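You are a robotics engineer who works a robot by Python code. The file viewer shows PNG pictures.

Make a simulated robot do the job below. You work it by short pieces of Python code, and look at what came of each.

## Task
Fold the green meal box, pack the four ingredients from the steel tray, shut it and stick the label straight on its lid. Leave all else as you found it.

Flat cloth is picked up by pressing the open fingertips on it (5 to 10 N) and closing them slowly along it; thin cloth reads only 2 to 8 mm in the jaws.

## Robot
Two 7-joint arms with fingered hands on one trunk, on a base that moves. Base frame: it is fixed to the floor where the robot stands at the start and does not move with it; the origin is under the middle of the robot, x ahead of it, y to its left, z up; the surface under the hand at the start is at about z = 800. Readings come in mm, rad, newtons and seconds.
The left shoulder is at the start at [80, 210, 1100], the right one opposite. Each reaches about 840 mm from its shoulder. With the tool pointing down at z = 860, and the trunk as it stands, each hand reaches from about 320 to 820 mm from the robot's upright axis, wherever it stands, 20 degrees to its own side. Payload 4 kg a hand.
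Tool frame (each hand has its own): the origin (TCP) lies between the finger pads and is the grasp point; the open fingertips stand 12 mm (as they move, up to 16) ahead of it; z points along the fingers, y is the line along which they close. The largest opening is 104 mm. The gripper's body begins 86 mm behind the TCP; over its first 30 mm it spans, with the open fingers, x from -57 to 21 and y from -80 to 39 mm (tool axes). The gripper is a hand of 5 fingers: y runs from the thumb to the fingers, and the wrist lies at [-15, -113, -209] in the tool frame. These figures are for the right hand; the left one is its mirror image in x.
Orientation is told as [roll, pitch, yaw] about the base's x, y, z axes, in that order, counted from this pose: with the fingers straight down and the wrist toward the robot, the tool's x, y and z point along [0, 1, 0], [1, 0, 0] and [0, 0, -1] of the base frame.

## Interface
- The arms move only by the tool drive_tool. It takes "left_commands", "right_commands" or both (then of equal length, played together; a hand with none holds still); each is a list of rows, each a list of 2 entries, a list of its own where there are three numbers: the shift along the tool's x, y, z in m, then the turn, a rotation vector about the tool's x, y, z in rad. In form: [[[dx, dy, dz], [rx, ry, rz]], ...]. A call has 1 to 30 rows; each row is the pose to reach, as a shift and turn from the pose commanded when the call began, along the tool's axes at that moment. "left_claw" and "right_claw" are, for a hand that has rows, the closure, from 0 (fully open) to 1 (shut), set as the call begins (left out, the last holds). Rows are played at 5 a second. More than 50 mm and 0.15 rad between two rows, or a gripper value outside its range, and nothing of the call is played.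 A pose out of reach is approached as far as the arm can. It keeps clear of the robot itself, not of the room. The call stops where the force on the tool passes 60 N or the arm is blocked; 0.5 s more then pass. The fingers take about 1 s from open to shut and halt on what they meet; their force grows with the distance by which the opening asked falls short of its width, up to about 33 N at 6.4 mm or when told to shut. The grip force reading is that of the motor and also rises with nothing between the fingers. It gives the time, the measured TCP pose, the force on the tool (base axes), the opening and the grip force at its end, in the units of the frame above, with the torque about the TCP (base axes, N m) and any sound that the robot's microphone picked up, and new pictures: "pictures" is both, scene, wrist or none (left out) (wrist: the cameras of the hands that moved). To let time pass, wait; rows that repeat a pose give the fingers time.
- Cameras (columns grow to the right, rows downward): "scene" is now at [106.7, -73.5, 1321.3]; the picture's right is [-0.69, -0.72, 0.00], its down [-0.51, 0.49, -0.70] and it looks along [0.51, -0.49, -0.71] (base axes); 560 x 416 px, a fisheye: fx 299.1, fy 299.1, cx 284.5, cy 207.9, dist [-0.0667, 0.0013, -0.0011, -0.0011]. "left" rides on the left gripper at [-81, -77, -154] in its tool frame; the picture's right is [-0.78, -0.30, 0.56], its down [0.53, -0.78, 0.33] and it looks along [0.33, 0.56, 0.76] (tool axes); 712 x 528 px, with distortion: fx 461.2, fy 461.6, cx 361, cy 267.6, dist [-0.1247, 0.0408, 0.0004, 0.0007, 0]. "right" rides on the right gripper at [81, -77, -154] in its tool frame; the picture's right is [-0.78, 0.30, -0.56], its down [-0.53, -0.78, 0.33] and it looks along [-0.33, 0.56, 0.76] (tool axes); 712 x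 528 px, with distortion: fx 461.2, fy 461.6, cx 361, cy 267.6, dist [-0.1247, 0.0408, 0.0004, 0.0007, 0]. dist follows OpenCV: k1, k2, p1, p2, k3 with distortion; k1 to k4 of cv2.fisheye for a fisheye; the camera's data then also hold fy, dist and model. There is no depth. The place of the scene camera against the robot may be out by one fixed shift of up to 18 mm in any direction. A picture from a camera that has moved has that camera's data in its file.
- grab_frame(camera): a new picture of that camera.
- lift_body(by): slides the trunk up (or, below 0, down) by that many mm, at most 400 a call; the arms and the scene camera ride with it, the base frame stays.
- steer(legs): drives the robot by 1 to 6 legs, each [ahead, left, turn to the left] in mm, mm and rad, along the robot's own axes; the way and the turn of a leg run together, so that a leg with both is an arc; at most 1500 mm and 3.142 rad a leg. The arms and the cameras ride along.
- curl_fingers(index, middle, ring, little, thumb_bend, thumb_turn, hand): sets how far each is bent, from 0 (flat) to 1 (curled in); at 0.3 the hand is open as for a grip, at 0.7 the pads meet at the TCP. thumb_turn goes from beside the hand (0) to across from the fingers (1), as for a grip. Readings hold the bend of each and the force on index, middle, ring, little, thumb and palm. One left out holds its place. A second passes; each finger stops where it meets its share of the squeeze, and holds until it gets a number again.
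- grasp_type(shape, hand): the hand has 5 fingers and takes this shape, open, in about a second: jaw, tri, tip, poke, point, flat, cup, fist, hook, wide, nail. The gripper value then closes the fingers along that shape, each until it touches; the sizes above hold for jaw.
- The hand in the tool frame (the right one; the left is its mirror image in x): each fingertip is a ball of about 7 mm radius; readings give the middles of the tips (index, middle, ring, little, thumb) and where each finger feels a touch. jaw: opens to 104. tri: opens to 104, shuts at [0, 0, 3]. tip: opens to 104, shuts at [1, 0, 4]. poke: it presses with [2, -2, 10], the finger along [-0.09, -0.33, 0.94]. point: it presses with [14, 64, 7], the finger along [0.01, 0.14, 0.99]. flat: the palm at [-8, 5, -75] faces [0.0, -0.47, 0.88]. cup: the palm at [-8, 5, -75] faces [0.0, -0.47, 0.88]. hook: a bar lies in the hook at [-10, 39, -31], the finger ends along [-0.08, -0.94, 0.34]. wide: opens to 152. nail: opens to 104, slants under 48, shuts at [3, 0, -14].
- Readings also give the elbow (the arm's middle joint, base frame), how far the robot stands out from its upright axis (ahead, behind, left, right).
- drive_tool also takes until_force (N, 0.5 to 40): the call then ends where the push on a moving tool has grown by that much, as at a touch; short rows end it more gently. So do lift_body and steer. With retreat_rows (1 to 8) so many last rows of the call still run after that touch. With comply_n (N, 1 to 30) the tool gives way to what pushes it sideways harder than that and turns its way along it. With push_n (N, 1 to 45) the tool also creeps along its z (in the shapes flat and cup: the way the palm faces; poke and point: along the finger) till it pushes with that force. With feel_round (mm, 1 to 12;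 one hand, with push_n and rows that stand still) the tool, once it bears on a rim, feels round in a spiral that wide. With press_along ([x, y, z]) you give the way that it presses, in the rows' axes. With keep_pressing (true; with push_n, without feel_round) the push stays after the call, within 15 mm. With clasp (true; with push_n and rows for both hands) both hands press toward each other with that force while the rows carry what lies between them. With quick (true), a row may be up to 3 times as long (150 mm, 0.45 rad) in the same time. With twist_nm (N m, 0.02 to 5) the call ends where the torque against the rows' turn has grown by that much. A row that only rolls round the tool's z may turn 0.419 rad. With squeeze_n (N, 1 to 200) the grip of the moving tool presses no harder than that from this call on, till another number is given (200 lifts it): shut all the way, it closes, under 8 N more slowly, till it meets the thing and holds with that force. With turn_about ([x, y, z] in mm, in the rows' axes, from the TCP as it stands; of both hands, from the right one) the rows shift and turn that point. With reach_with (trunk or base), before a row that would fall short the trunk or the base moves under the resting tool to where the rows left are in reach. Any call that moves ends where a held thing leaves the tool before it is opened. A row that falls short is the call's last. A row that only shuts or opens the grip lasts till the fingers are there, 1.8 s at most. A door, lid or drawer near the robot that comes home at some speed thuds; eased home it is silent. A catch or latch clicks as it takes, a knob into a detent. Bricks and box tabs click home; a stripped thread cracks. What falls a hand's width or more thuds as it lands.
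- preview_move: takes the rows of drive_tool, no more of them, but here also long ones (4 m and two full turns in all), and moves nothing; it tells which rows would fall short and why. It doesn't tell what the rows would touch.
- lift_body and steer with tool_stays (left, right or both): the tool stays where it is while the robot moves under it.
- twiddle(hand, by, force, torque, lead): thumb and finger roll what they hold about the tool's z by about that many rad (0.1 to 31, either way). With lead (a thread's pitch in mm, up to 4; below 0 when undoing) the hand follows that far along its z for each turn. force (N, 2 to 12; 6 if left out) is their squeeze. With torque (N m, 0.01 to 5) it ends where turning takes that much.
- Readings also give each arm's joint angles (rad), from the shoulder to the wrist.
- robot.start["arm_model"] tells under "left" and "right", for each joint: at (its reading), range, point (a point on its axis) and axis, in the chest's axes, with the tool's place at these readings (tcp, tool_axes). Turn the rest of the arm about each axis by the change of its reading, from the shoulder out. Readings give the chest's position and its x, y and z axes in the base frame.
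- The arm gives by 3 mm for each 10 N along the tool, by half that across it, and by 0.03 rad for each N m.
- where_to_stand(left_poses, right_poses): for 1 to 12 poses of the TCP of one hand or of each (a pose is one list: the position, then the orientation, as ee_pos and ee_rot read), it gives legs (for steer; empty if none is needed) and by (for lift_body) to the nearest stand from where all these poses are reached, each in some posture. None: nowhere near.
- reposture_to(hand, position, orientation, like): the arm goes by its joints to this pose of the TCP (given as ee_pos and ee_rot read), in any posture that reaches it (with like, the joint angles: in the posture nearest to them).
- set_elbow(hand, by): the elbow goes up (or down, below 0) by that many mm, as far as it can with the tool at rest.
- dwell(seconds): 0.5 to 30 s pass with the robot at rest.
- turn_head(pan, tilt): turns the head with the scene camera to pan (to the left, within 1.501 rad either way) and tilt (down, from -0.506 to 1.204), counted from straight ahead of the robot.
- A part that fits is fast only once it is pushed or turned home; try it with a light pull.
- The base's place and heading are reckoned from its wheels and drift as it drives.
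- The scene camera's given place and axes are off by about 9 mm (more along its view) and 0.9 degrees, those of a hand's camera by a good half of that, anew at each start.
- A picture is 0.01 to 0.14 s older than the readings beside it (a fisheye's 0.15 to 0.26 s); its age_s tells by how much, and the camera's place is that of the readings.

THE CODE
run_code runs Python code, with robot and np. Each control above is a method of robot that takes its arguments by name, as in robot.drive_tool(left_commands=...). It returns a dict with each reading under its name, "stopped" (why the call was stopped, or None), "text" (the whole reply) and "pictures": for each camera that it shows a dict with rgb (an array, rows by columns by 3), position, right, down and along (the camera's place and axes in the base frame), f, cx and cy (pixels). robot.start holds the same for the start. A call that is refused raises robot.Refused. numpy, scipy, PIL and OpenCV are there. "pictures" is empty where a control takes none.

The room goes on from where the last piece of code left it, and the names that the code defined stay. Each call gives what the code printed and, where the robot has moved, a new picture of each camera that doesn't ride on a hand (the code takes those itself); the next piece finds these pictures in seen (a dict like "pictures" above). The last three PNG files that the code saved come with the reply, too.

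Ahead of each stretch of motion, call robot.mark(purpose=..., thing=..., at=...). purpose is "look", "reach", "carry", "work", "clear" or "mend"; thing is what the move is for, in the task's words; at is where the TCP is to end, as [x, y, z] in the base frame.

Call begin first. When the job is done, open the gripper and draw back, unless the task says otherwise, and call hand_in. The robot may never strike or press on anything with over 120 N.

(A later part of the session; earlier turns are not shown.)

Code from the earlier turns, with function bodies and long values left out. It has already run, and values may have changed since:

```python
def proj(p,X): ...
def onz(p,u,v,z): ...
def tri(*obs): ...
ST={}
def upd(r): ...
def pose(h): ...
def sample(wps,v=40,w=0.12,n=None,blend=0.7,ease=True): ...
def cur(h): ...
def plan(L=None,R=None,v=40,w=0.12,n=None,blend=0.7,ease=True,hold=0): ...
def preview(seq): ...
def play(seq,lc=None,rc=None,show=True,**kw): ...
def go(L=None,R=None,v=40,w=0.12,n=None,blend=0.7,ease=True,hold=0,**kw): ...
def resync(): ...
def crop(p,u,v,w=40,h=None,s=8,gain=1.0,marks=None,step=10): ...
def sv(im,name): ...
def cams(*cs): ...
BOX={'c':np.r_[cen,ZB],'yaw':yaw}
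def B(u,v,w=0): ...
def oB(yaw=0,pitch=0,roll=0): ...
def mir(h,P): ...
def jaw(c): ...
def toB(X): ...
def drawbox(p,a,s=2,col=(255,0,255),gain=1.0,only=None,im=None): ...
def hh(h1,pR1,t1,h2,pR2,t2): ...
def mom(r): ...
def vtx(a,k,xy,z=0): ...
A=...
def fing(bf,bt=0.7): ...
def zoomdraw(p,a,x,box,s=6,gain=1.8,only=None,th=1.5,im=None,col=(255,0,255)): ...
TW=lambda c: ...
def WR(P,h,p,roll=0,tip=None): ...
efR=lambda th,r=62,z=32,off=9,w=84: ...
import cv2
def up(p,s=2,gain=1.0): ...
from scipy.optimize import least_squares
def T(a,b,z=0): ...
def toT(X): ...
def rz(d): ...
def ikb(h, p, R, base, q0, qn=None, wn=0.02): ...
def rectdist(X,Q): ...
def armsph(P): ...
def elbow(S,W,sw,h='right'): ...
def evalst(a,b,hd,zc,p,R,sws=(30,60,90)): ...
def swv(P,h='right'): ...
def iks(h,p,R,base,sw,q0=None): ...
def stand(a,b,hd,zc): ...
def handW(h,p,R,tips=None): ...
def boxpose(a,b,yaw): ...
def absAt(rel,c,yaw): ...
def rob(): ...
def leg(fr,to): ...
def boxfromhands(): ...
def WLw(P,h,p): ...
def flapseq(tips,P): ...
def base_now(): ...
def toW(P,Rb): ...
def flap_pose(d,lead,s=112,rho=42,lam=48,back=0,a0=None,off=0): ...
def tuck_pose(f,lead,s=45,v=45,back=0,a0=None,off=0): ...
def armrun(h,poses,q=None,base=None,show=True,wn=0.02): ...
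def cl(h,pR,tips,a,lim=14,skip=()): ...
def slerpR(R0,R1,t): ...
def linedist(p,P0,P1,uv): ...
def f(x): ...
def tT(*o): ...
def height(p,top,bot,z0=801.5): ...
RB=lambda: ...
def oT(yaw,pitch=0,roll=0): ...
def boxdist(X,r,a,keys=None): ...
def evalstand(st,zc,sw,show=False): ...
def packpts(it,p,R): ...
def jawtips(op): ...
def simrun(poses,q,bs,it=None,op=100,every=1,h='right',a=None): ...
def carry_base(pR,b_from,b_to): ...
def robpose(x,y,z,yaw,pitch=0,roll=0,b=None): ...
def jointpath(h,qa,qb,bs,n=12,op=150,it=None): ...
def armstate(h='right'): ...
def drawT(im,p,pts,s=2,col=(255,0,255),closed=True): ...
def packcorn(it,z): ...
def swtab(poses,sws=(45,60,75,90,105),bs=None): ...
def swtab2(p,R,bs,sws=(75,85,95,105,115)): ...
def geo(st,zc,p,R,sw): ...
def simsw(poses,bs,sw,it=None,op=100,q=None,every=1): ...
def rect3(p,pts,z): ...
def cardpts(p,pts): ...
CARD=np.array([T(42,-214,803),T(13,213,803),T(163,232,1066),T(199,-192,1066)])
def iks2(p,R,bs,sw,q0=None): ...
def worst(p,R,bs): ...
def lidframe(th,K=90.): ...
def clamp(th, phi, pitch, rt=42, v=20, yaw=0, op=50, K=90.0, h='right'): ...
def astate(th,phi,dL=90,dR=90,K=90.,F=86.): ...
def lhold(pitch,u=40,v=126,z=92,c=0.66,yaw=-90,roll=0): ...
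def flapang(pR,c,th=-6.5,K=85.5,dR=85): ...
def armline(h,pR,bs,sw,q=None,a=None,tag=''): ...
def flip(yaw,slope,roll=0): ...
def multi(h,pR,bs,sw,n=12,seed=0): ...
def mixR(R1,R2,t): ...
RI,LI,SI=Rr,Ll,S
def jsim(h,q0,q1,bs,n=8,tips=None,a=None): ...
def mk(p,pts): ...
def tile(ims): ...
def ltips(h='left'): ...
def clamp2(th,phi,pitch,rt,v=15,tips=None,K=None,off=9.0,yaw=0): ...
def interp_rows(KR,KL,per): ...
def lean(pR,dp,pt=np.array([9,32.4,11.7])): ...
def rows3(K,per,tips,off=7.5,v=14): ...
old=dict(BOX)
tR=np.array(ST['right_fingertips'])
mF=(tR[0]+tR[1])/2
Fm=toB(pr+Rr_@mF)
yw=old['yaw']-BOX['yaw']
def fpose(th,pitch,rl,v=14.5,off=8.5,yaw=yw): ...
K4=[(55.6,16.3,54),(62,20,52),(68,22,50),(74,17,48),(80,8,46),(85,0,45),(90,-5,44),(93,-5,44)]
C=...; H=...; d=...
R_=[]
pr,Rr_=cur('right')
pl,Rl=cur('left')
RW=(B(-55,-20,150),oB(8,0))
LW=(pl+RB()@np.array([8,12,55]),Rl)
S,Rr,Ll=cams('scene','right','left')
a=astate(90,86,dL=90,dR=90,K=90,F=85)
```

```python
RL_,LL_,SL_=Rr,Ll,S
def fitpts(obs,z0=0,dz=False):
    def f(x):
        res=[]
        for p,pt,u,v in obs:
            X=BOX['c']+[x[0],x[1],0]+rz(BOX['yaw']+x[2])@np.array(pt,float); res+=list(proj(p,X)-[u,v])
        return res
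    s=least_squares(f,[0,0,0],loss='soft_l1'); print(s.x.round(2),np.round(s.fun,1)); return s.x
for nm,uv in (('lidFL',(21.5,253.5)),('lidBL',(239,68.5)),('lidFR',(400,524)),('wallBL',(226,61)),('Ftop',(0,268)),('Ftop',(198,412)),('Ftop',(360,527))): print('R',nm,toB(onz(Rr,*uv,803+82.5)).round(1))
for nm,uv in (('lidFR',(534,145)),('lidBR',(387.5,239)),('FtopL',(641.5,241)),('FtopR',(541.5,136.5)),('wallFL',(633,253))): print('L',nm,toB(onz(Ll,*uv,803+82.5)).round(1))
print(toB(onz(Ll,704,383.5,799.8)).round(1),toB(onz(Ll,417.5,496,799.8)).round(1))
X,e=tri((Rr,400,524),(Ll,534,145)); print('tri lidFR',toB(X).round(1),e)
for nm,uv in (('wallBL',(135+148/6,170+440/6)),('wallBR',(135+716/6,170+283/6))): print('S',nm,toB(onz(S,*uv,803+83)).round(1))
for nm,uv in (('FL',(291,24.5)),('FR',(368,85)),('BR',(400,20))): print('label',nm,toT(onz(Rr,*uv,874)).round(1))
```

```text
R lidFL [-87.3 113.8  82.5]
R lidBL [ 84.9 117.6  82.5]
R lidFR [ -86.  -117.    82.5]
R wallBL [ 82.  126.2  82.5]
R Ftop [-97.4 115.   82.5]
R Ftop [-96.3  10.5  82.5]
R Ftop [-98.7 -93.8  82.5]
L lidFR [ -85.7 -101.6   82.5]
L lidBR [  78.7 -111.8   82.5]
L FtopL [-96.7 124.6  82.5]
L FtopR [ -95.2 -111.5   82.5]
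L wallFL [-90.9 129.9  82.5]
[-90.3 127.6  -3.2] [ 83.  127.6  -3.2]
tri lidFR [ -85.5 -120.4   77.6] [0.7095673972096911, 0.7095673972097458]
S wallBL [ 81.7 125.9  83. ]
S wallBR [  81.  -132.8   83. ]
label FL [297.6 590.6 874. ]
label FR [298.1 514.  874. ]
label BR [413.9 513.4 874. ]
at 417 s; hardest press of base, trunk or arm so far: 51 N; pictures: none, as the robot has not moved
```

```python
BOX['c']=B(-2.5,-1.5,0); A=astate(91.3,84,dL=90,dR=90,K=90.5,F=84)
print([(b_,np.round(fing(b_,0.7)[2],0).tolist()) for b_ in (0.7,0.8,0.9,1.0)])
for sg in (22,26,30,34):
    pR=(T(309,552,875.3),flip(0,sg)); 
    print(sg,[ (op,cl('left',pR,jaw(1-op/104),A,60)) for op in (0,60)], 'lowest',(lambda X,r:(X[:,2]-r).min().round())(*handW('left',*pR,jaw(1-60/104))))
    for op in (50,60,70):
        t=mir('left',jaw(1-op/104)); print('   ',op,toT(pR[0]+pR[1]@t[1]).round(0),toT(pR[0]+pR[1]@t[4]).round(0))
bn=base_now()
LP=(T(303,552,935),flip(0,30))
pl,Rl=cur('left')
wp=[(T(225,640,965),mixR(Rl,LP[1],0.45)),LP]
sL=sample([cur('left')]+wp,40,0.13); o=armrun('left',sL)
print([boxdist(*handW('left',*p,jaw(0.3)),A)[0] for p in sL])
RWt=(B(35,-105,150),oB(80,3))
sR=sample([cur('right'),RWt],40,0.13); o=armrun('right',sR)
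print([round((rectdist(handW('right',*p)[0],CARD)-handW('right',*p)[1]).min()) for p in sR]); print(worst(*RWt,bn))
```

```text
[(0.7, [-27.0, 8.0, 0.0]), (0.8, [-28.0, -6.0, -5.0]), (0.9, [-28.0, -21.0, -12.0]), (1.0, [-30.0, -37.0, -20.0])]
22 [(0, {'K': (25.0, 'palm'), 'lid': (25.0, 'palm'), 'eKL': (40.7, 'palm'), 'dL': (36.0, 'palm'), 'oL': (40.9, 'palm'), 'tL': (39.7, 'palm'), 'iL': (39.7, 'palm')}), (60, {'base': (56.7, 'M0.4'), 'K': (25.0, 'palm'), 'lid': (25.0, 'palm'), 'eKL': (40.7, 'palm'), 'dL': (36.0, 'palm'), 'oL': (40.9, 'palm'), 'tL': (39.7, 'palm'), 'iL': (39.7, 'palm')})] lowest 825.0
    50 [301. 541. 844.] [324. 552. 905.]
    60 [299. 541. 839.] [325. 552. 910.]
    70 [297. 541. 835.] [327. 552. 914.]
26 [(0, {'K': (27.0, 'palm'), 'lid': (27.0, 'palm'), 'eKL': (42.3, 'palm'), 'dL': (37.5, 'palm'), 'oL': (42.0, 'palm'), 'tL': (41.1, 'palm'), 'iL': (41.1, 'palm')}), (60, {'base': (57.3, 'M0.4'), 'K': (27.0, 'palm'), 'lid': (27.0, 'palm'), 'eKL': (42.3, 'palm'), 'dL': (37.5, 'palm'), 'oL': (42.0, 'palm'), 'tL': (41.1, 'palm'), 'iL': (41.1, 'palm')})] lowest 828.0
    50 [299. 541. 845.] [326. 552. 904.]
    60 [296. 541. 840.] [328. 552. 908.]
    70 [294. 541. 836.] [330. 552. 913.]
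30 [(0, {'K': (29.7, 'palm'), 'lid': (29.7, 'palm'), 'eKL': (44.3, 'palm'), 'dL': (39.5, 'palm'), 'oL': (43.7, 'palm'), 'tL': (42.9, 'palm'), 'iL': (42.9, 'palm')}), (60, {'base': (58.4, 'M0.4'), 'K': (29.7, 'palm'), 'lid': (29.7, 'palm'), 'eKL': (44.3, 'palm'), 'dL': (39.5, 'palm'), 'oL': (43.7, 'palm'), 'tL': (42.9, 'palm'), 'iL': (42.9, 'palm')})] lowest 831.0
    50 [296. 541. 846.] [328. 552. 903.]
    60 [294. 541. 841.] [330. 552. 907.]
    70 [291. 541. 837.] [333. 552. 911.]
34 [(0, {'K': (32.9, 'palm'), 'lid': (32.9, 'palm'), 'eKL': (46.8, 'palm'), 'dL': (42.0, 'palm'), 'oL': (45.8, 'palm'), 'tL': (45.3, 'palm'), 'iL': (45.3, 'palm')}), (60, {'base': (59.6, 'M0.5'), 'K': (32.9, 'palm'), 'lid': (32.9, 'palm'), 'eKL': (46.8, 'palm'), 'dL': (42.0, 'palm'), 'oL': (45.8, 'palm'), 'tL': (45.3, 'palm'), 'iL': (45.3, 'palm')})] lowest 833.0
    50 [294. 541. 847.] [330. 552. 901.]
    60 [292. 541. 842.] [332. 552. 905.]
    70 [289. 541. 838.] [335. 552. 910.]
0 [ 1.03  0.63 -0.94  0.88  1.74 -1.71 -1.91] 0.0 0.0 sw 36 elbow T [-100.  854. 1091.] wrist T [ 195.  876. 1035.] card 598
1 [ 1.    0.67 -0.96  0.92  1.7  -1.69 -1.94] 0.0 0.0 sw 37 elbow T [ -89.  858. 1098.] wrist T [ 209.  861. 1058.] card 588
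2 [ 0.97  0.7  -0.98  0.97  1.66 -1.67 -1.96] 0.0 0.0 sw 39 elbow T [ -79.  861. 1104.] wrist T [ 220.  846. 1080.] card 575
3 [ 0.94  0.74 -1.    1.01  1.61 -1.65 -1.98] 0.0 0.0 sw 40 elbow T [ -69.  863. 1111.] wrist T [ 230.  829. 1102.] card 561
4 [ 0.92  0.78 -1.03  1.04  1.57 -1.63 -2.  ] 0.0 0.0 sw 42 elbow T [ -59.  865. 1119.] wrist T [ 237.  811. 1122.] card 545
5 [ 0.89  0.81 -1.05  1.08  1.52 -1.61 -2.02] 0.0 0.0 sw 43 elbow T [ -49.  866. 1126.] wrist T [ 242.  792. 1141.] card 530
6 [ 0.86  0.84 -1.08  1.12  1.46 -1.59 -2.03] 0.0 0.0 sw 45 elbow T [ -40.  866. 1134.] wrist T [ 245.  773. 1158.] card 513
7 [ 0.83  0.87 -1.1   1.15  1.41 -1.56 -2.05] 0.0 0.0 sw 47 elbow T [ -31.  866. 1141.] wrist T [ 246.  752. 1172.] card 496
8 [ 0.8   0.89 -1.14  1.18  1.34 -1.53 -2.06] 0.0 0.0 sw 49 elbow T [ -23.  863. 1146.] wrist T [ 244.  728. 1180.] card 474
9 [ 0.77  0.91 -1.18  1.21  1.27 -1.49 -2.07] 0.0 0.0 sw 50 elbow T [ -15.  858. 1150.] wrist T [ 240.  702. 1184.] card 449
10 [ 0.73  0.92 -1.22  1.23  1.2  -1.45 -2.08] 0.0 0.0 sw 52 elbow T [  -7.  853. 1154.] wrist T [ 234.  676. 1185.] card 424
11 [ 0.69  0.94 -1.26  1.24  1.12 -1.41 -2.08] 0.0 0.0 sw 55 elbow T [   0.  847. 1158.] wrist T [ 227.  652. 1184.] card 399
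12 [ 0.65  0.95 -1.31  1.25  1.04 -1.37 -2.08] 0.0 0.0 sw 57 elbow T [   7.  840. 1162.] wrist T [ 219.  628. 1181.] card 375
13 [ 0.61  0.96 -1.35  1.26  0.96 -1.33 -2.07] 0.0 0.0 sw 59 elbow T [  14.  832. 1165.] wrist T [ 211.  605. 1175.] card 351
14 [ 0.57  0.97 -1.4   1.25  0.87 -1.3  -2.07] 0.0 0.0 sw 61 elbow T [  21.  824. 1168.] wrist T [ 202.  584. 1167.] card 327
15 [ 0.52  0.98 -1.45  1.24  0.78 -1.26 -2.06] 0.0 0.0 sw 64 elbow T [  27.  814. 1171.] wrist T [ 192.  564. 1157.] card 305
16 [ 0.47  0.98 -1.5   1.22  0.69 -1.23 -2.04] 0.0 0.0 sw 66 elbow T [  32.  804. 1173.] wrist T [ 183.  545. 1145.] card 283
17 [ 0.45  0.99 -1.52  1.21  0.64 -1.21 -2.04] 0.0 0.0 sw 67 elbow T [  35.  798. 1174.] wrist T [ 179.  537. 1138.] card 274
[62, 62, 63, 63, 63, 63, 62, 61, 56, 48, 42, 38, 36, 35, 34, 34, 36, 38]
0 [-1.12  0.09  0.34  1.84 -0.34 -1.35  0.5 ] 0.0 0.0 sw -2 elbow T [-297.  323. 1041.] wrist T [ -61.  465. 1162.] card 299
1 [-1.06  0.07  0.38  1.85 -0.21 -1.29  0.3 ] 0.0 0.0 sw -2 elbow T [-300.  320. 1040.] wrist T [ -52.  440. 1161.] card 276
2 [-1.01  0.07  0.42  1.85 -0.07 -1.26  0.08] 0.0 0.0 sw -2 elbow T [-300.  321. 1040.] wrist T [ -41.  416. 1161.] card 252
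3 [-0.94  0.09  0.46  1.83  0.07 -1.26 -0.15] 0.0 0.0 sw -3 elbow T [-296.  325. 1041.] wrist T [ -28.  392. 1160.] card 228
4 [-0.88  0.12  0.5   1.8   0.19 -1.29 -0.38] 0.0 0.0 sw -4 elbow T [-287.  332. 1041.] wrist T [ -13.  369. 1159.] card 204
5 [-0.81  0.17  0.53  1.76  0.3  -1.35 -0.6 ] 0.0 0.0 sw -6 elbow T [-274.  339. 1042.] wrist T [   3.  347. 1159.] card 180
6 [-0.73  0.23  0.55  1.7   0.38 -1.42 -0.8 ] 0.0 0.0 sw -8 elbow T [-257.  347. 1045.] wrist T [  21.  326. 1158.] card 156
7 [-0.66  0.29  0.56  1.63  0.43 -1.51 -0.98] 0.0 0.0 sw -10 elbow T [-237.  352. 1049.] wrist T [  39.  307. 1157.] card 132
8 [-0.58  0.36  0.55  1.54  0.46 -1.59 -1.14] 0.0 0.0 sw -12 elbow T [-216.  354. 1054.] wrist T [  59.  289. 1157.] card 110
9 [-0.51  0.43  0.54  1.45  0.47 -1.68 -1.3 ] 0.0 0.0 sw -14 elbow T [-194.  354. 1062.] wrist T [  80.  273. 1156.] card 89
10 [-0.47  0.47  0.53  1.4   0.47 -1.71 -1.37] 0.0 0.0 sw -15 elbow T [-183.  352. 1066.] wrist T [  91.  266. 1156.] card 80
[214, 204, 193, 182, 167, 151, 137, 121, 99, 78, 68]
((79, -90), 432)
at 417 s; hardest press of base, trunk or arm so far: 51 N; pictures: none, as the robot has not moved
```

```python
robot.mark(purpose='reach',thing='label',at=[float(x) for x in T(309,552,875.3)])
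r=upd(robot.grasp_type(shape='tri',hand='left')); print(np.round(ST['left_fingertips'],1).tolist(),ST['left_bend'],ST['left_opening'])
r=upd(robot.grasp_type(shape='poke',hand='right')); print(np.round(ST['right_fingertips'],1).tolist(),ST['right_bend'],ST['right_opening'])
Ll,Rr=cams('left','right'); sv(np.hstack([up(Ll,1,1.4),up(Rr,1,1.2)]),'b.png')
```

```text
[[-9.7, 56.3, 3.1], [9.0, 58.7, 4.4], [24.0, -6.9, -52.0], [37.0, -9.4, -57.3], [-0.8, -60.0, 2.1]] [0.31, 0.3, 0.93, 0.93, 0.33, 0.97] 102.6
[[1.1, 2.7, 4.2], [-9.0, -4.1, -45.5], [-24.5, -7.2, -51.4], [-38.6, -9.1, -55.2], [8.8, 0.5, -41.0]] [0.7, 0.92, 0.93, 0.92, 1.0, 0.97] 0.0
at 419 s; hardest press of base, trunk or arm so far: 51 N; pictures: scene, b.png
```

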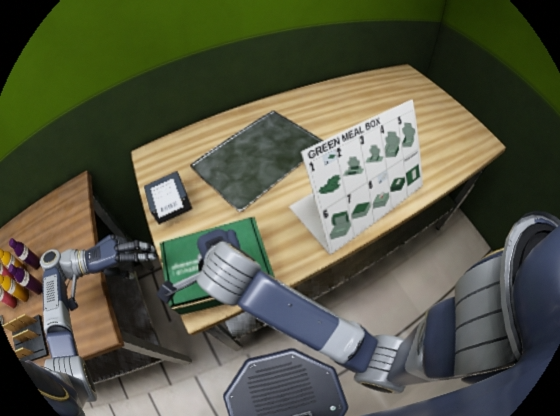

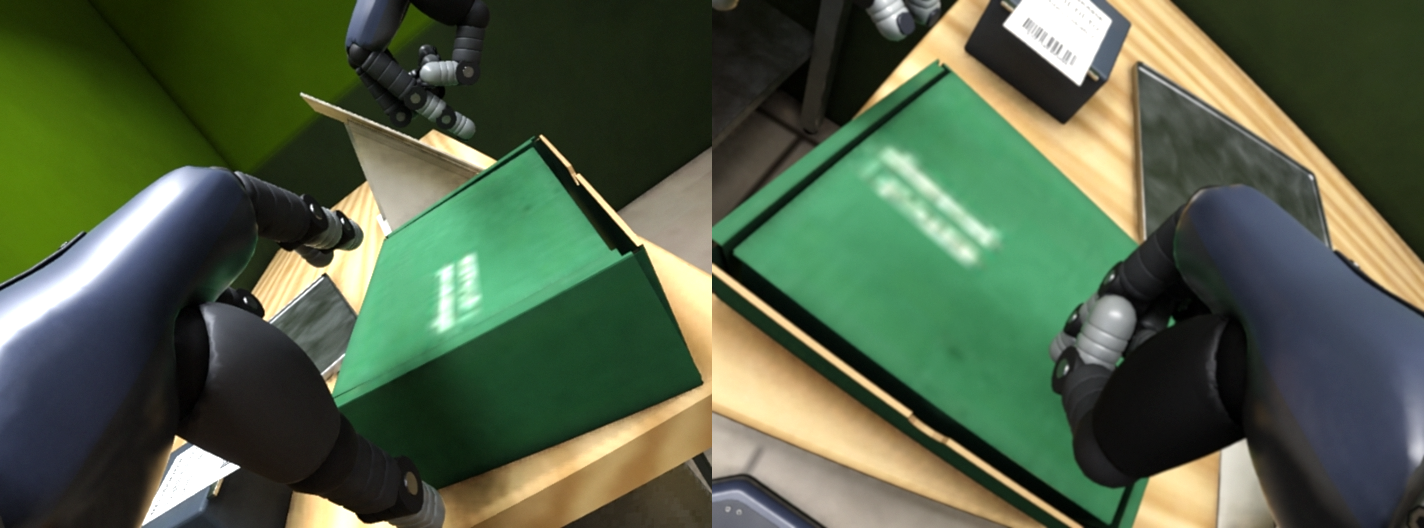

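```python
def tritips(op):
    t=np.array([[9.7,56.3,3.1],[-9.0,58.7,4.4],[-24,-6.9,-52],[-37,-9.4,-57.3],[0.8,-60,2.1]]); d=(102.6-op)/2; t[:2,1]-=d; t[4,1]+=d; return t
tP=np.array(ST['right_fingertips'])
SG_=26
LP=(T(296,552,900),flip(0,SG_))
pl,Rl=cur('left')
wp=[(T(215,645,968),mixR(Rl,LP[1],0.42)),(T(285,562,945),mixR(Rl,LP[1],0.92)),LP]
RWt=(B(-15,-110,150),oB(55,3))
seq=plan(L=wp,R=[RWt],v=40,w=0.14)
DISP=np.array([T(330,494,873),T(330,611,873),T(440,611,873),T(440,494,873)]); LAB=np.array([T(297.5,514,874),T(297.5,591,874),T(413,591,874),T(413,514,874)])
for l,r_ in zip(seq['left'],seq['right']):
    X,rr=handW('left',*l,tritips(52)); X2,r2=handW('right',*r_,tP)
    print(toT(l[0]).round(0),boxdist(X,rr,A)[0],'lab',round((rectdist(X,LAB)-rr).min()),'disp',round((rectdist(X,DISP)-rr).min()),'hh',hh('left',l,tritips(52),'right',r_,tP)[0],'card',round((rectdist(X2,CARD)-r2).min()))
o=armrun('left',seq['left'][-1:]); print(worst(*RWt,base_now())); preview(seq)
```

```text
[154. 664. 933.] 57 lab 157 disp 171 hh 144.7 card 218
[164. 661. 939.] 58 lab 152 disp 168 hh 145.0 card 211
[174. 658. 944.] 60 lab 147 disp 165 hh 145.2 card 205
[184. 655. 950.] 62 lab 142 disp 157 hh 145.8 card 199
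[193. 652. 956.] 63 lab 137 disp 149 hh 147.3 card 194
[203. 649. 961.] 65 lab 133 disp 144 hh 149.4 card 188
[213. 645. 966.] 66 lab 127 disp 139 hh 151.6 card 182
[222. 637. 966.] 61 lab 118 disp 131 hh 150.9 card 177
[231. 627. 963.] 55 lab 108 disp 121 hh 149.3 card 171
[239. 616. 960.] 48 lab 97 disp 114 hh 149.2 card 165
[248. 606. 957.] 45 lab 87 disp 108 hh 150.5 card 158
[257. 595. 954.] 43 lab 76 disp 102 hh 153.1 card 151
[266. 585. 951.] 40 lab 65 disp 90 hh 148.2 card 145
[274. 575. 949.] 38 lab 54 disp 79 hh 145.3 card 137
[283. 565. 942.] 34 lab 41 disp 66 hh 144.6 card 130
[292. 556. 918.] 25 lab 15 disp 45 hh 123.8 card 123
[296. 552. 900.] 23 lab 6 disp 38 hh 107.5 card 119
0 [ 0.46  0.88 -1.55  1.18  0.47 -1.12 -1.98] 0.0 0.0 sw 64 elbow T [  15.  796. 1149.] wrist T [ 158.  537. 1094.] card 267
((164, 90), 343)
every row is in reach
left fingertips at the last pose, as now bent (base frame): [[847.0, 483.0, 845.0], [843.0, 465.0, 843.0], [815.0, 455.0, 928.0], [807.0, 445.0, 932.0], [893.0, 461.0, 951.0]]
right fingertips at the last pose, as now bent (base frame): [[610.0, 368.0, 948.0], [608.0, 354.0, 997.0], [613.0, 339.0, 1003.0], [619.0, 326.0, 1006.0], [602.0, 372.0, 992.0]]
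at 419 s; hardest press of base, trunk or arm so far: 51 N; pictures: scene
```

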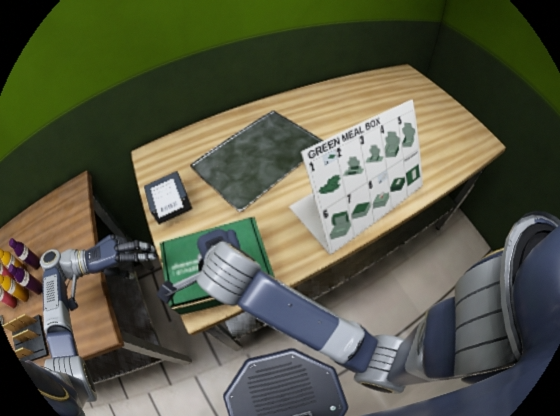

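```python
LP=(T(294,552,912),flip(0,SG_))
wp=[(T(215,645,968),mixR(Rl,LP[1],0.42)),(T(282,562,948),mixR(Rl,LP[1],0.92)),LP]
seq=plan(L=wp,R=[RWt],v=40,w=0.14)
r=play(seq,lc=0.5,squeeze_n=15); armstate('left'); armstate('right')
print(np.round(ST['left_fingertips'],1).tolist())
S,Rr,Ll=cams('scene','right','left'); LM=Ll
def drawpoly(im,p,X,s,col=(255,0,255)):
    for A_,B_ in zip(X,np.roll(X,-1,0)):
        uv=proj(p,np.linspace(A_,B_,12)); cv2.polylines(im,[((uv+0.5)*s*16-8).astype(np.int32)],False,col,1,cv2.LINE_AA,4)
    return im
sv(drawpoly(up(Ll,2,1.0),Ll,LAB,2),'c.png'); sv(up(Rr,1.5,1.1),'b.png')
```

```text
t 424.0 stopped None
  left p [865.9 468.1 909.8] rpy° [ -0.5  64.  165.7] F [0.5, 0.3, 0.6] T [0.01, 0.01, -0.02] open 51.0 ff [0.0, 0.0, 0.1, 0.1, 0.0, 0.0] elb [659.9, 776.3, 1155.5]
  right p [608.7 366.4 951.1] rpy° [ 0.3 -2.6 31.1] F [0.0, 0.0, 0.5] T [-0.02, -0.02, 0.0] open 0.0 ff [0.0, 0.0, 0.0, 0.1, 0.1, 0.0] elb [246.6, 390.1, 1040.7]
  | left joints allow a turn about the tool's z of: [1.047, -4.363]
  | right joints allow a turn about the tool's z of: [4.189, -1.047]
  | hardest press of base, trunk or arm so far: 51 N
q [ 0.49  0.92 -1.59  1.23  0.5  -1.14 -1.96] swivel 66.8 elbow [  22.  804. 1156.] card 272 box (172, 'lid') chest z 1340.5
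q [-0.73  0.12  0.61  1.8   0.46 -1.44 -0.85] swivel -4.5 elbow [-289.  331. 1041.] card 165 box (210, 'F') chest z 1340.5
[[-7.8, 33.5, 3.8], [8.7, 33.3, 3.6], [25.1, -7.3, -55.6], [37.3, -7.6, -62.1], [-0.2, -33.4, 2.8]]
at 424 s; hardest press of base, trunk or arm so far: 51 N; pictures: scene, c.png, b.png
```

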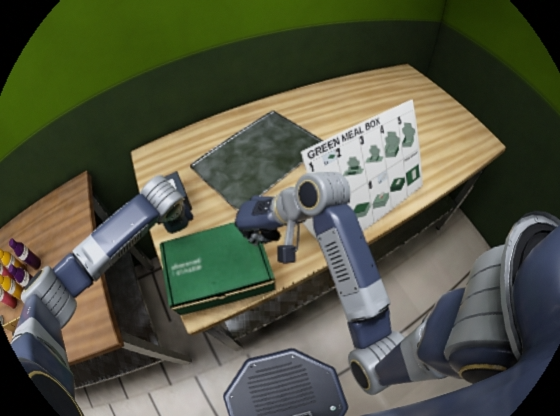

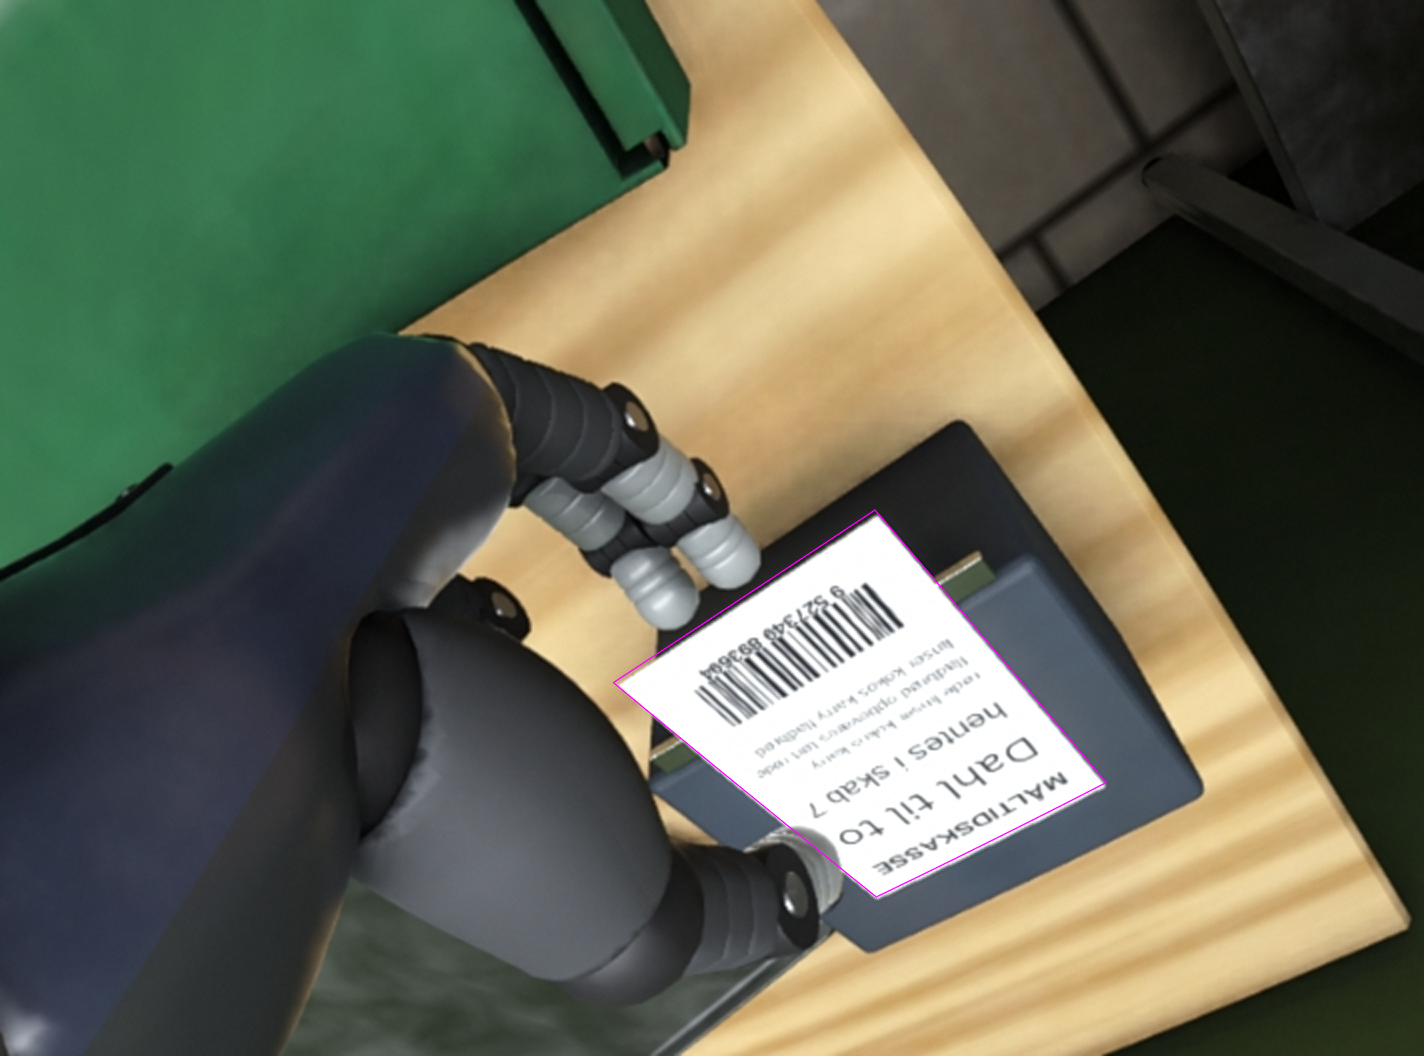

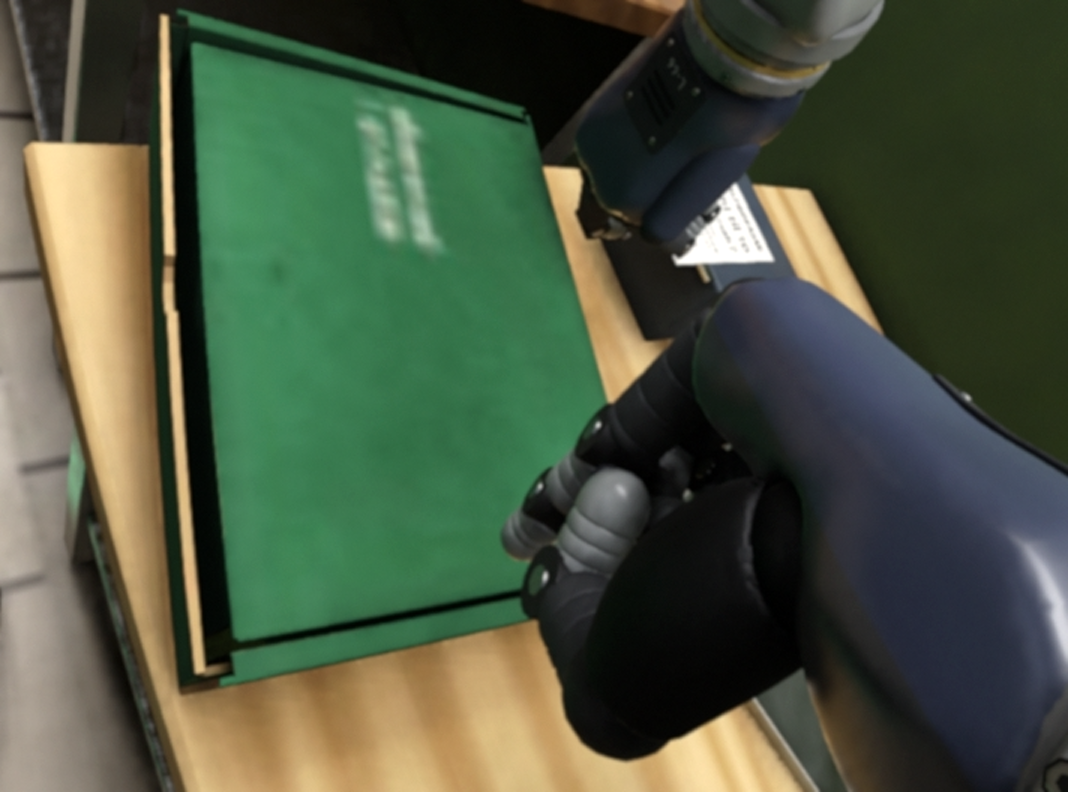

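```python
print(toT(pose('left')[0]).round(1))
Rg=flip(0,SG_)
r=go(L=[(T(299,552,884),Rg),(T(309.5,552,876.3),Rg)],v=12,w=0.1)
pl,Rl=pose('left'); print(toT(pl).round(1), toT(pl+np.array(ST['left_fingertips'])@Rl.T).round(1))
Rr,Ll=cams('right','left'); sv(drawpoly(up(Ll,2,1.0),Ll,LAB,2),'c.png'); sv(crop(Rr,440,150,80,70,6,1.2,step=20),'b.png')
```

```text
[294.8 552.9 909.8]
  ! left off by [-0.4  1.9 -3. ]
t 425.3 stopped None
  left p [879.5 465.6 873.3] rpy° [ -0.5  64.  165.7] F [-0.3, 0.3, -0.4] T [-0.01, 0.01, -0.02] open 51.0 ff [0.0, 0.1, 0.0, 0.0, 0.1, 0.0] elb [649.7, 760.9, 1149.4]
  | left joints allow a turn about the tool's z of: [1.222, -4.712]
  | hardest press of base, trunk or arm so far: 51 N
[308.7 553.7 873.3] [[297.4 561.7 841.6]
 [297.3 545.2 841.8]
 [261.8 528.7 904.1]
 [256.  516.5 907.2]
 [325.8 553.7 902.1]]
at 425 s; hardest press of base, trunk or arm so far: 51 N; pictures: scene, c.png, b.png
```

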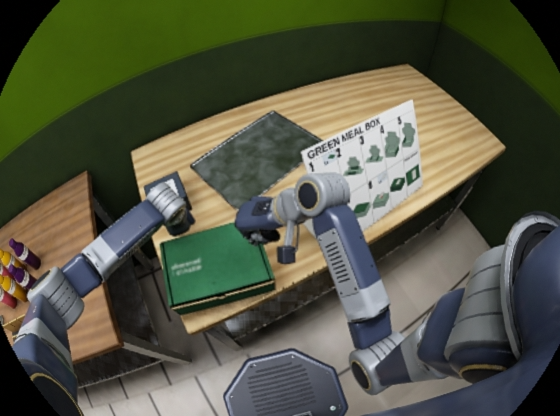

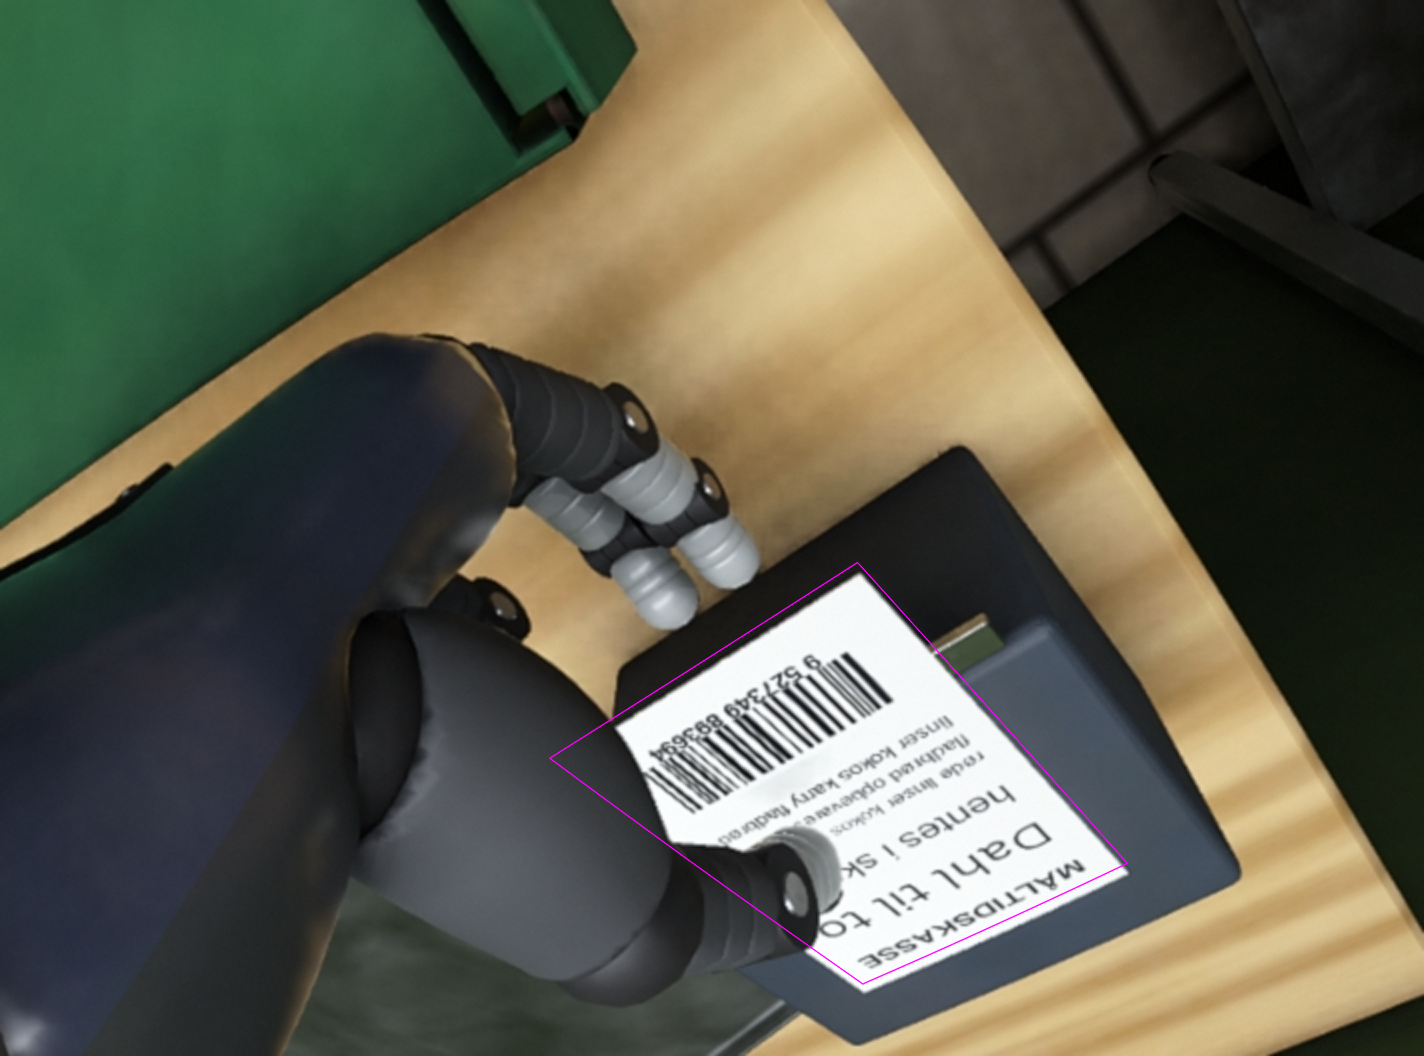

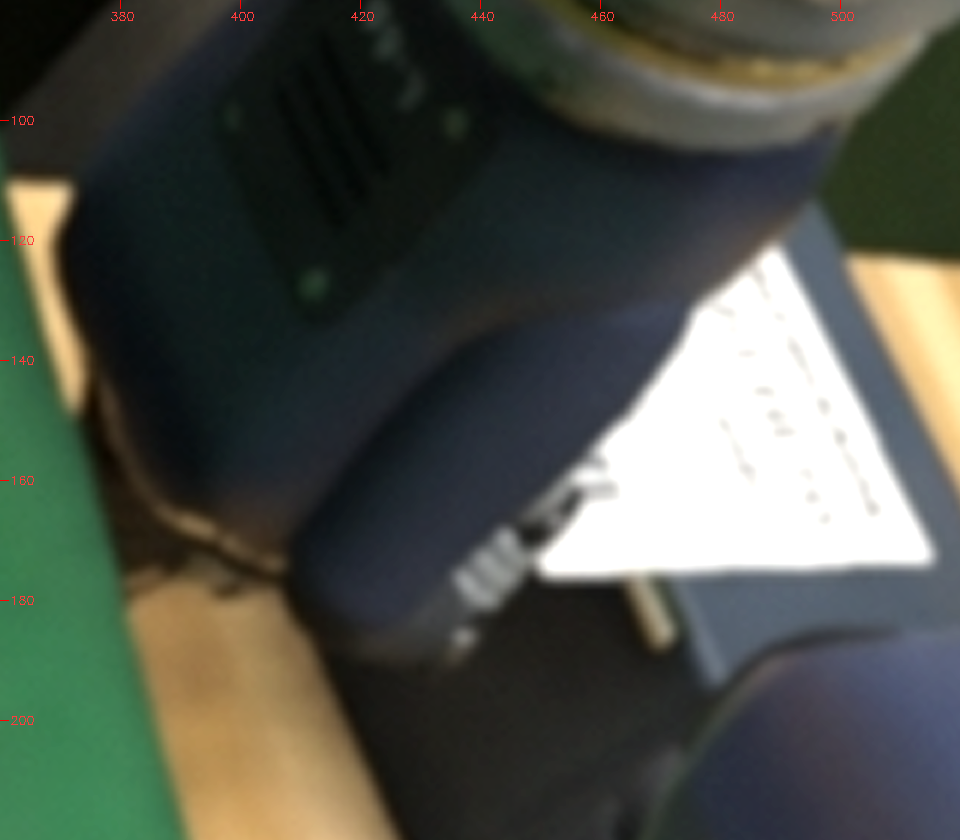

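```python
print('FL',toT(onz(Ll,431.3,286.2,874)).round(1),'BL',toT(onz(Ll,564.5,436,874)).round(1),'BR',toT(onz(Ll,431.5,496,874)).round(1),'lipL',toT(onz(Ll,492,307.5,873)).round(1))
X,e=tri((Ll,431.5,496),(Rr,515.8,173.6)); print('BR',toT(X).round(1),e)
X,e=tri((Ll,431.3,286.2),(RL_,291,24.5)); print('FL',toT(X).round(1),e)
X,e=tri((Ll,431.3,286.2),(LI,565.3,377.9)); print('FL',toT(X).round(1),e)
print('R FR',toT(onz(Rr,449,176,874)).round(1), toT(onz(Rr,515.8,173.6,874)).round(1))
print(Ll['raw'].get('age_s'))
L2,=cams('left'); print(np.abs(L2['rgb'].astype(int)-Ll['rgb']).mean()); sv(crop(L2,431,286,20,20,12,1.0,marks=[(431.3,286.2)]),'a.png')
```

```text
FL [300.2 590.5 874. ] BL [417.1 589.9 874. ] BR [417.1 511.6 874. ] lipL [323.9 602.2 873. ]
BR [413.7 513.4 875.1] [0.8708672247444101, 0.870867224744199]
FL [301.2 590.3 871.9] [0.5617523960134382, 0.5617523960135279]
FL [309.6 585.5 858.6] [1.1256786157414318, 1.1256786157413847]
R FR [294.9 514.1 874. ] [414.1 513.8 874. ]
0.016
6.841317848428101
at 425 s; hardest press of base, trunk or arm so far: 51 N; pictures: a.png
```

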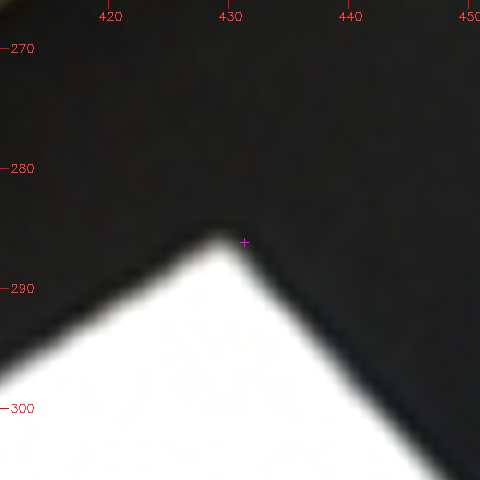

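```python
pc,Rc=cur('left')
pg=pc+rz(-13.6)@np.array([1.0,-1.3,3.0])
r=play({'left':[(pg,Rc)]*6},lc=1.0,squeeze_n=15)
pl,Rl=pose('left'); print(toT(pl).round(1), toT(pl+np.array(ST['left_fingertips'])@Rl.T).round(1), ST['left_fingertips'])
Rr,Ll=cams('right','left'); sv(drawpoly(up(Ll,2,1.0),Ll,LAB,2),'c.png'); sv(crop(Rr,440,150,80,70,6,1.2,step=20),'b.png')
```

```text
t 427.0 stopped None
  left p [881.2 464.4 877.5] rpy° [ -0.6  63.9 165.7] F [0.5, -0.5, 0.4] T [0.01, 0.0, 0.0] open 17.8 ff [0.0, 0.0, 0.0, 0.0, 0.0, 0.1] elb [651.7, 759.1, 1151.8]
  | left_mean force: [0.18, 0.0, 0.06]
  | right_mean force: [-0.44, -0.08, -0.03]
  | left joints allow a turn about the tool's z of: [1.222, -4.538]
  | hardest press of base, trunk or arm so far: 51 N
[310.6 552.9 877.5] [[308.3 561.  864.4]
 [307.  544.3 864.4]
 [263.8 527.9 908.4]
 [258.1 515.7 911.5]
 [321.7 553.  890.6]] [[-8.0, 12.8, 3.7], [8.7, 13.3, 2.6], [25.1, -7.3, -55.6], [37.3, -7.6, -62.1], [-0.2, -16.6, 4.2]]
at 427 s; hardest press of base, trunk or arm so far: 51 N; pictures: scene, c.png, b.png
```

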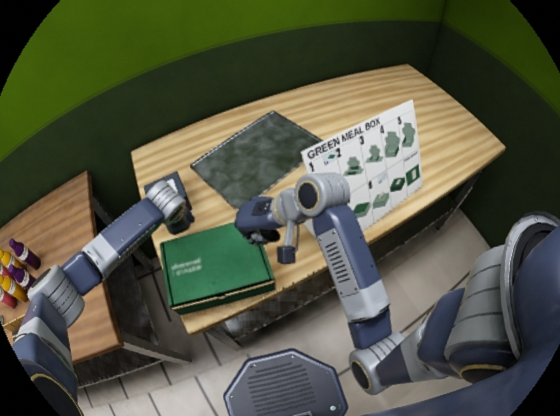

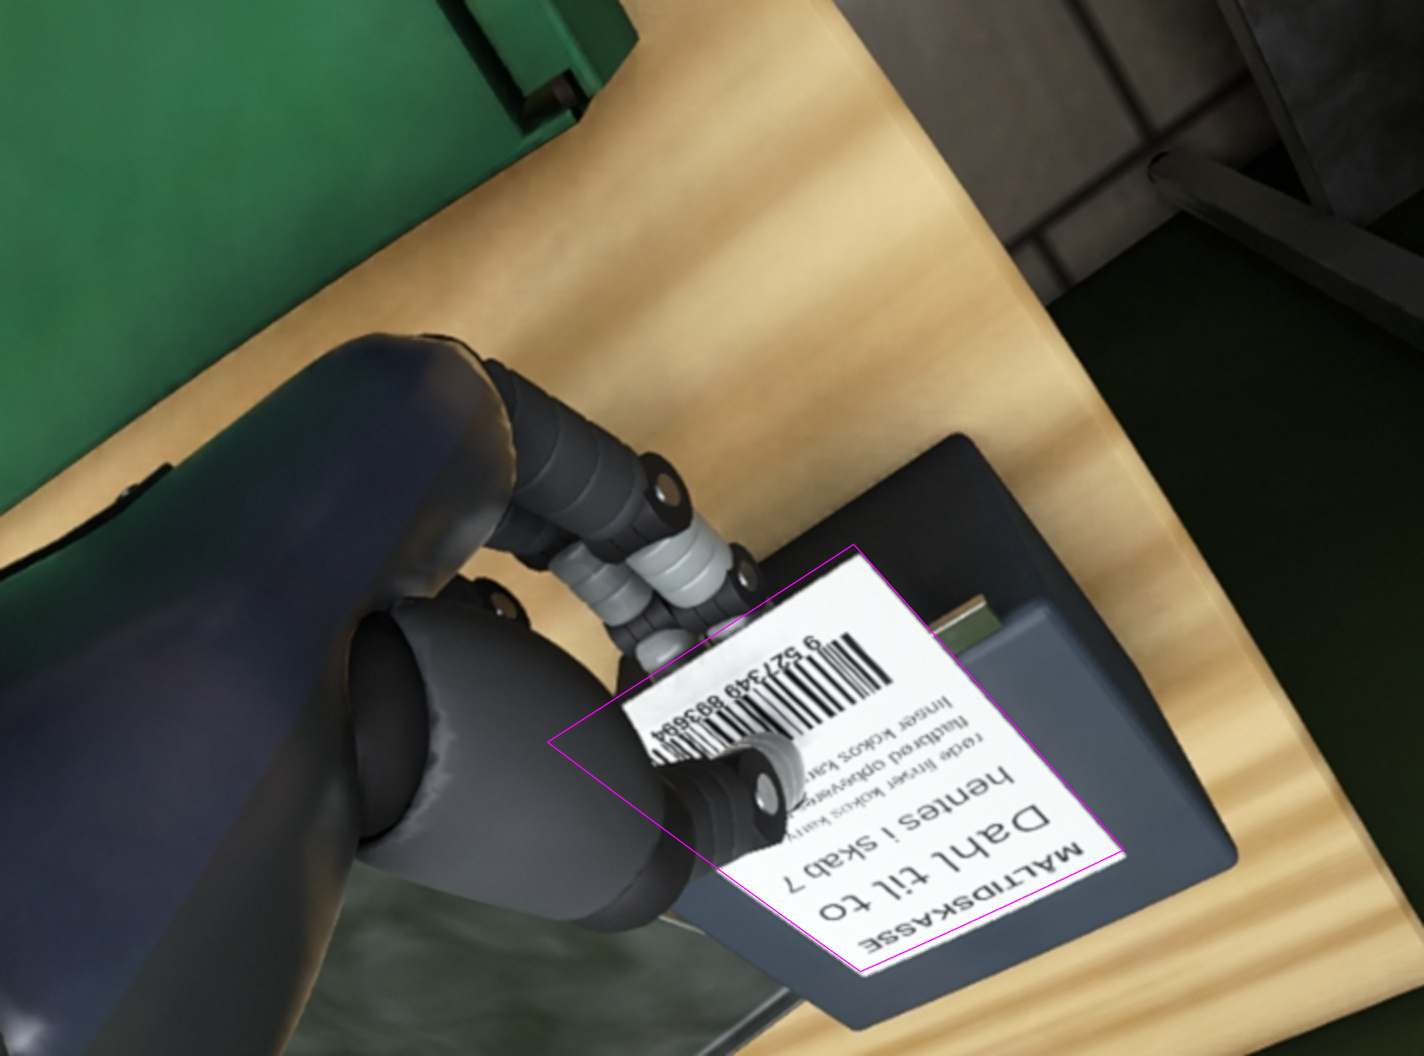

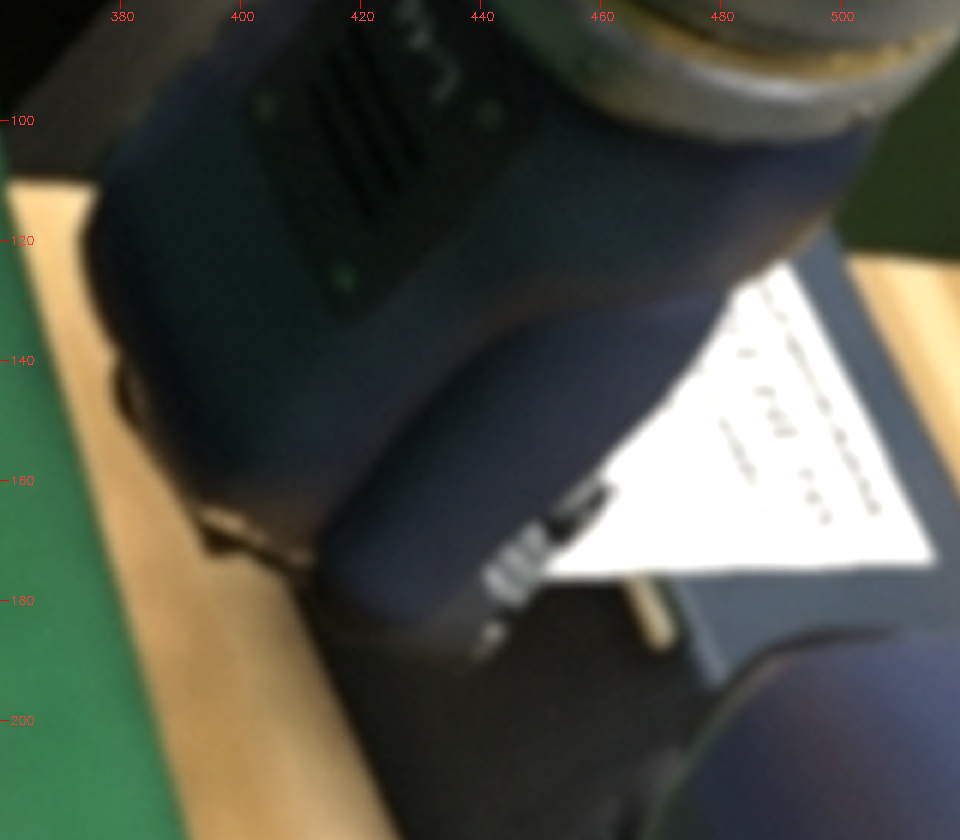

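```python
r=robot.grab_frame(camera='left'); print([k for k in r.keys()][:40]); print(r['text'][:900])
Ll,=cams('left'); sv(drawpoly(up(Ll,2,1.0),Ll,LAB,2),'c.png')
```

```text
['stopped', 'text', 'taken', 'pictures']
taken
at 427 s; hardest press of base, trunk or arm so far: 51 N; pictures: c.png
```

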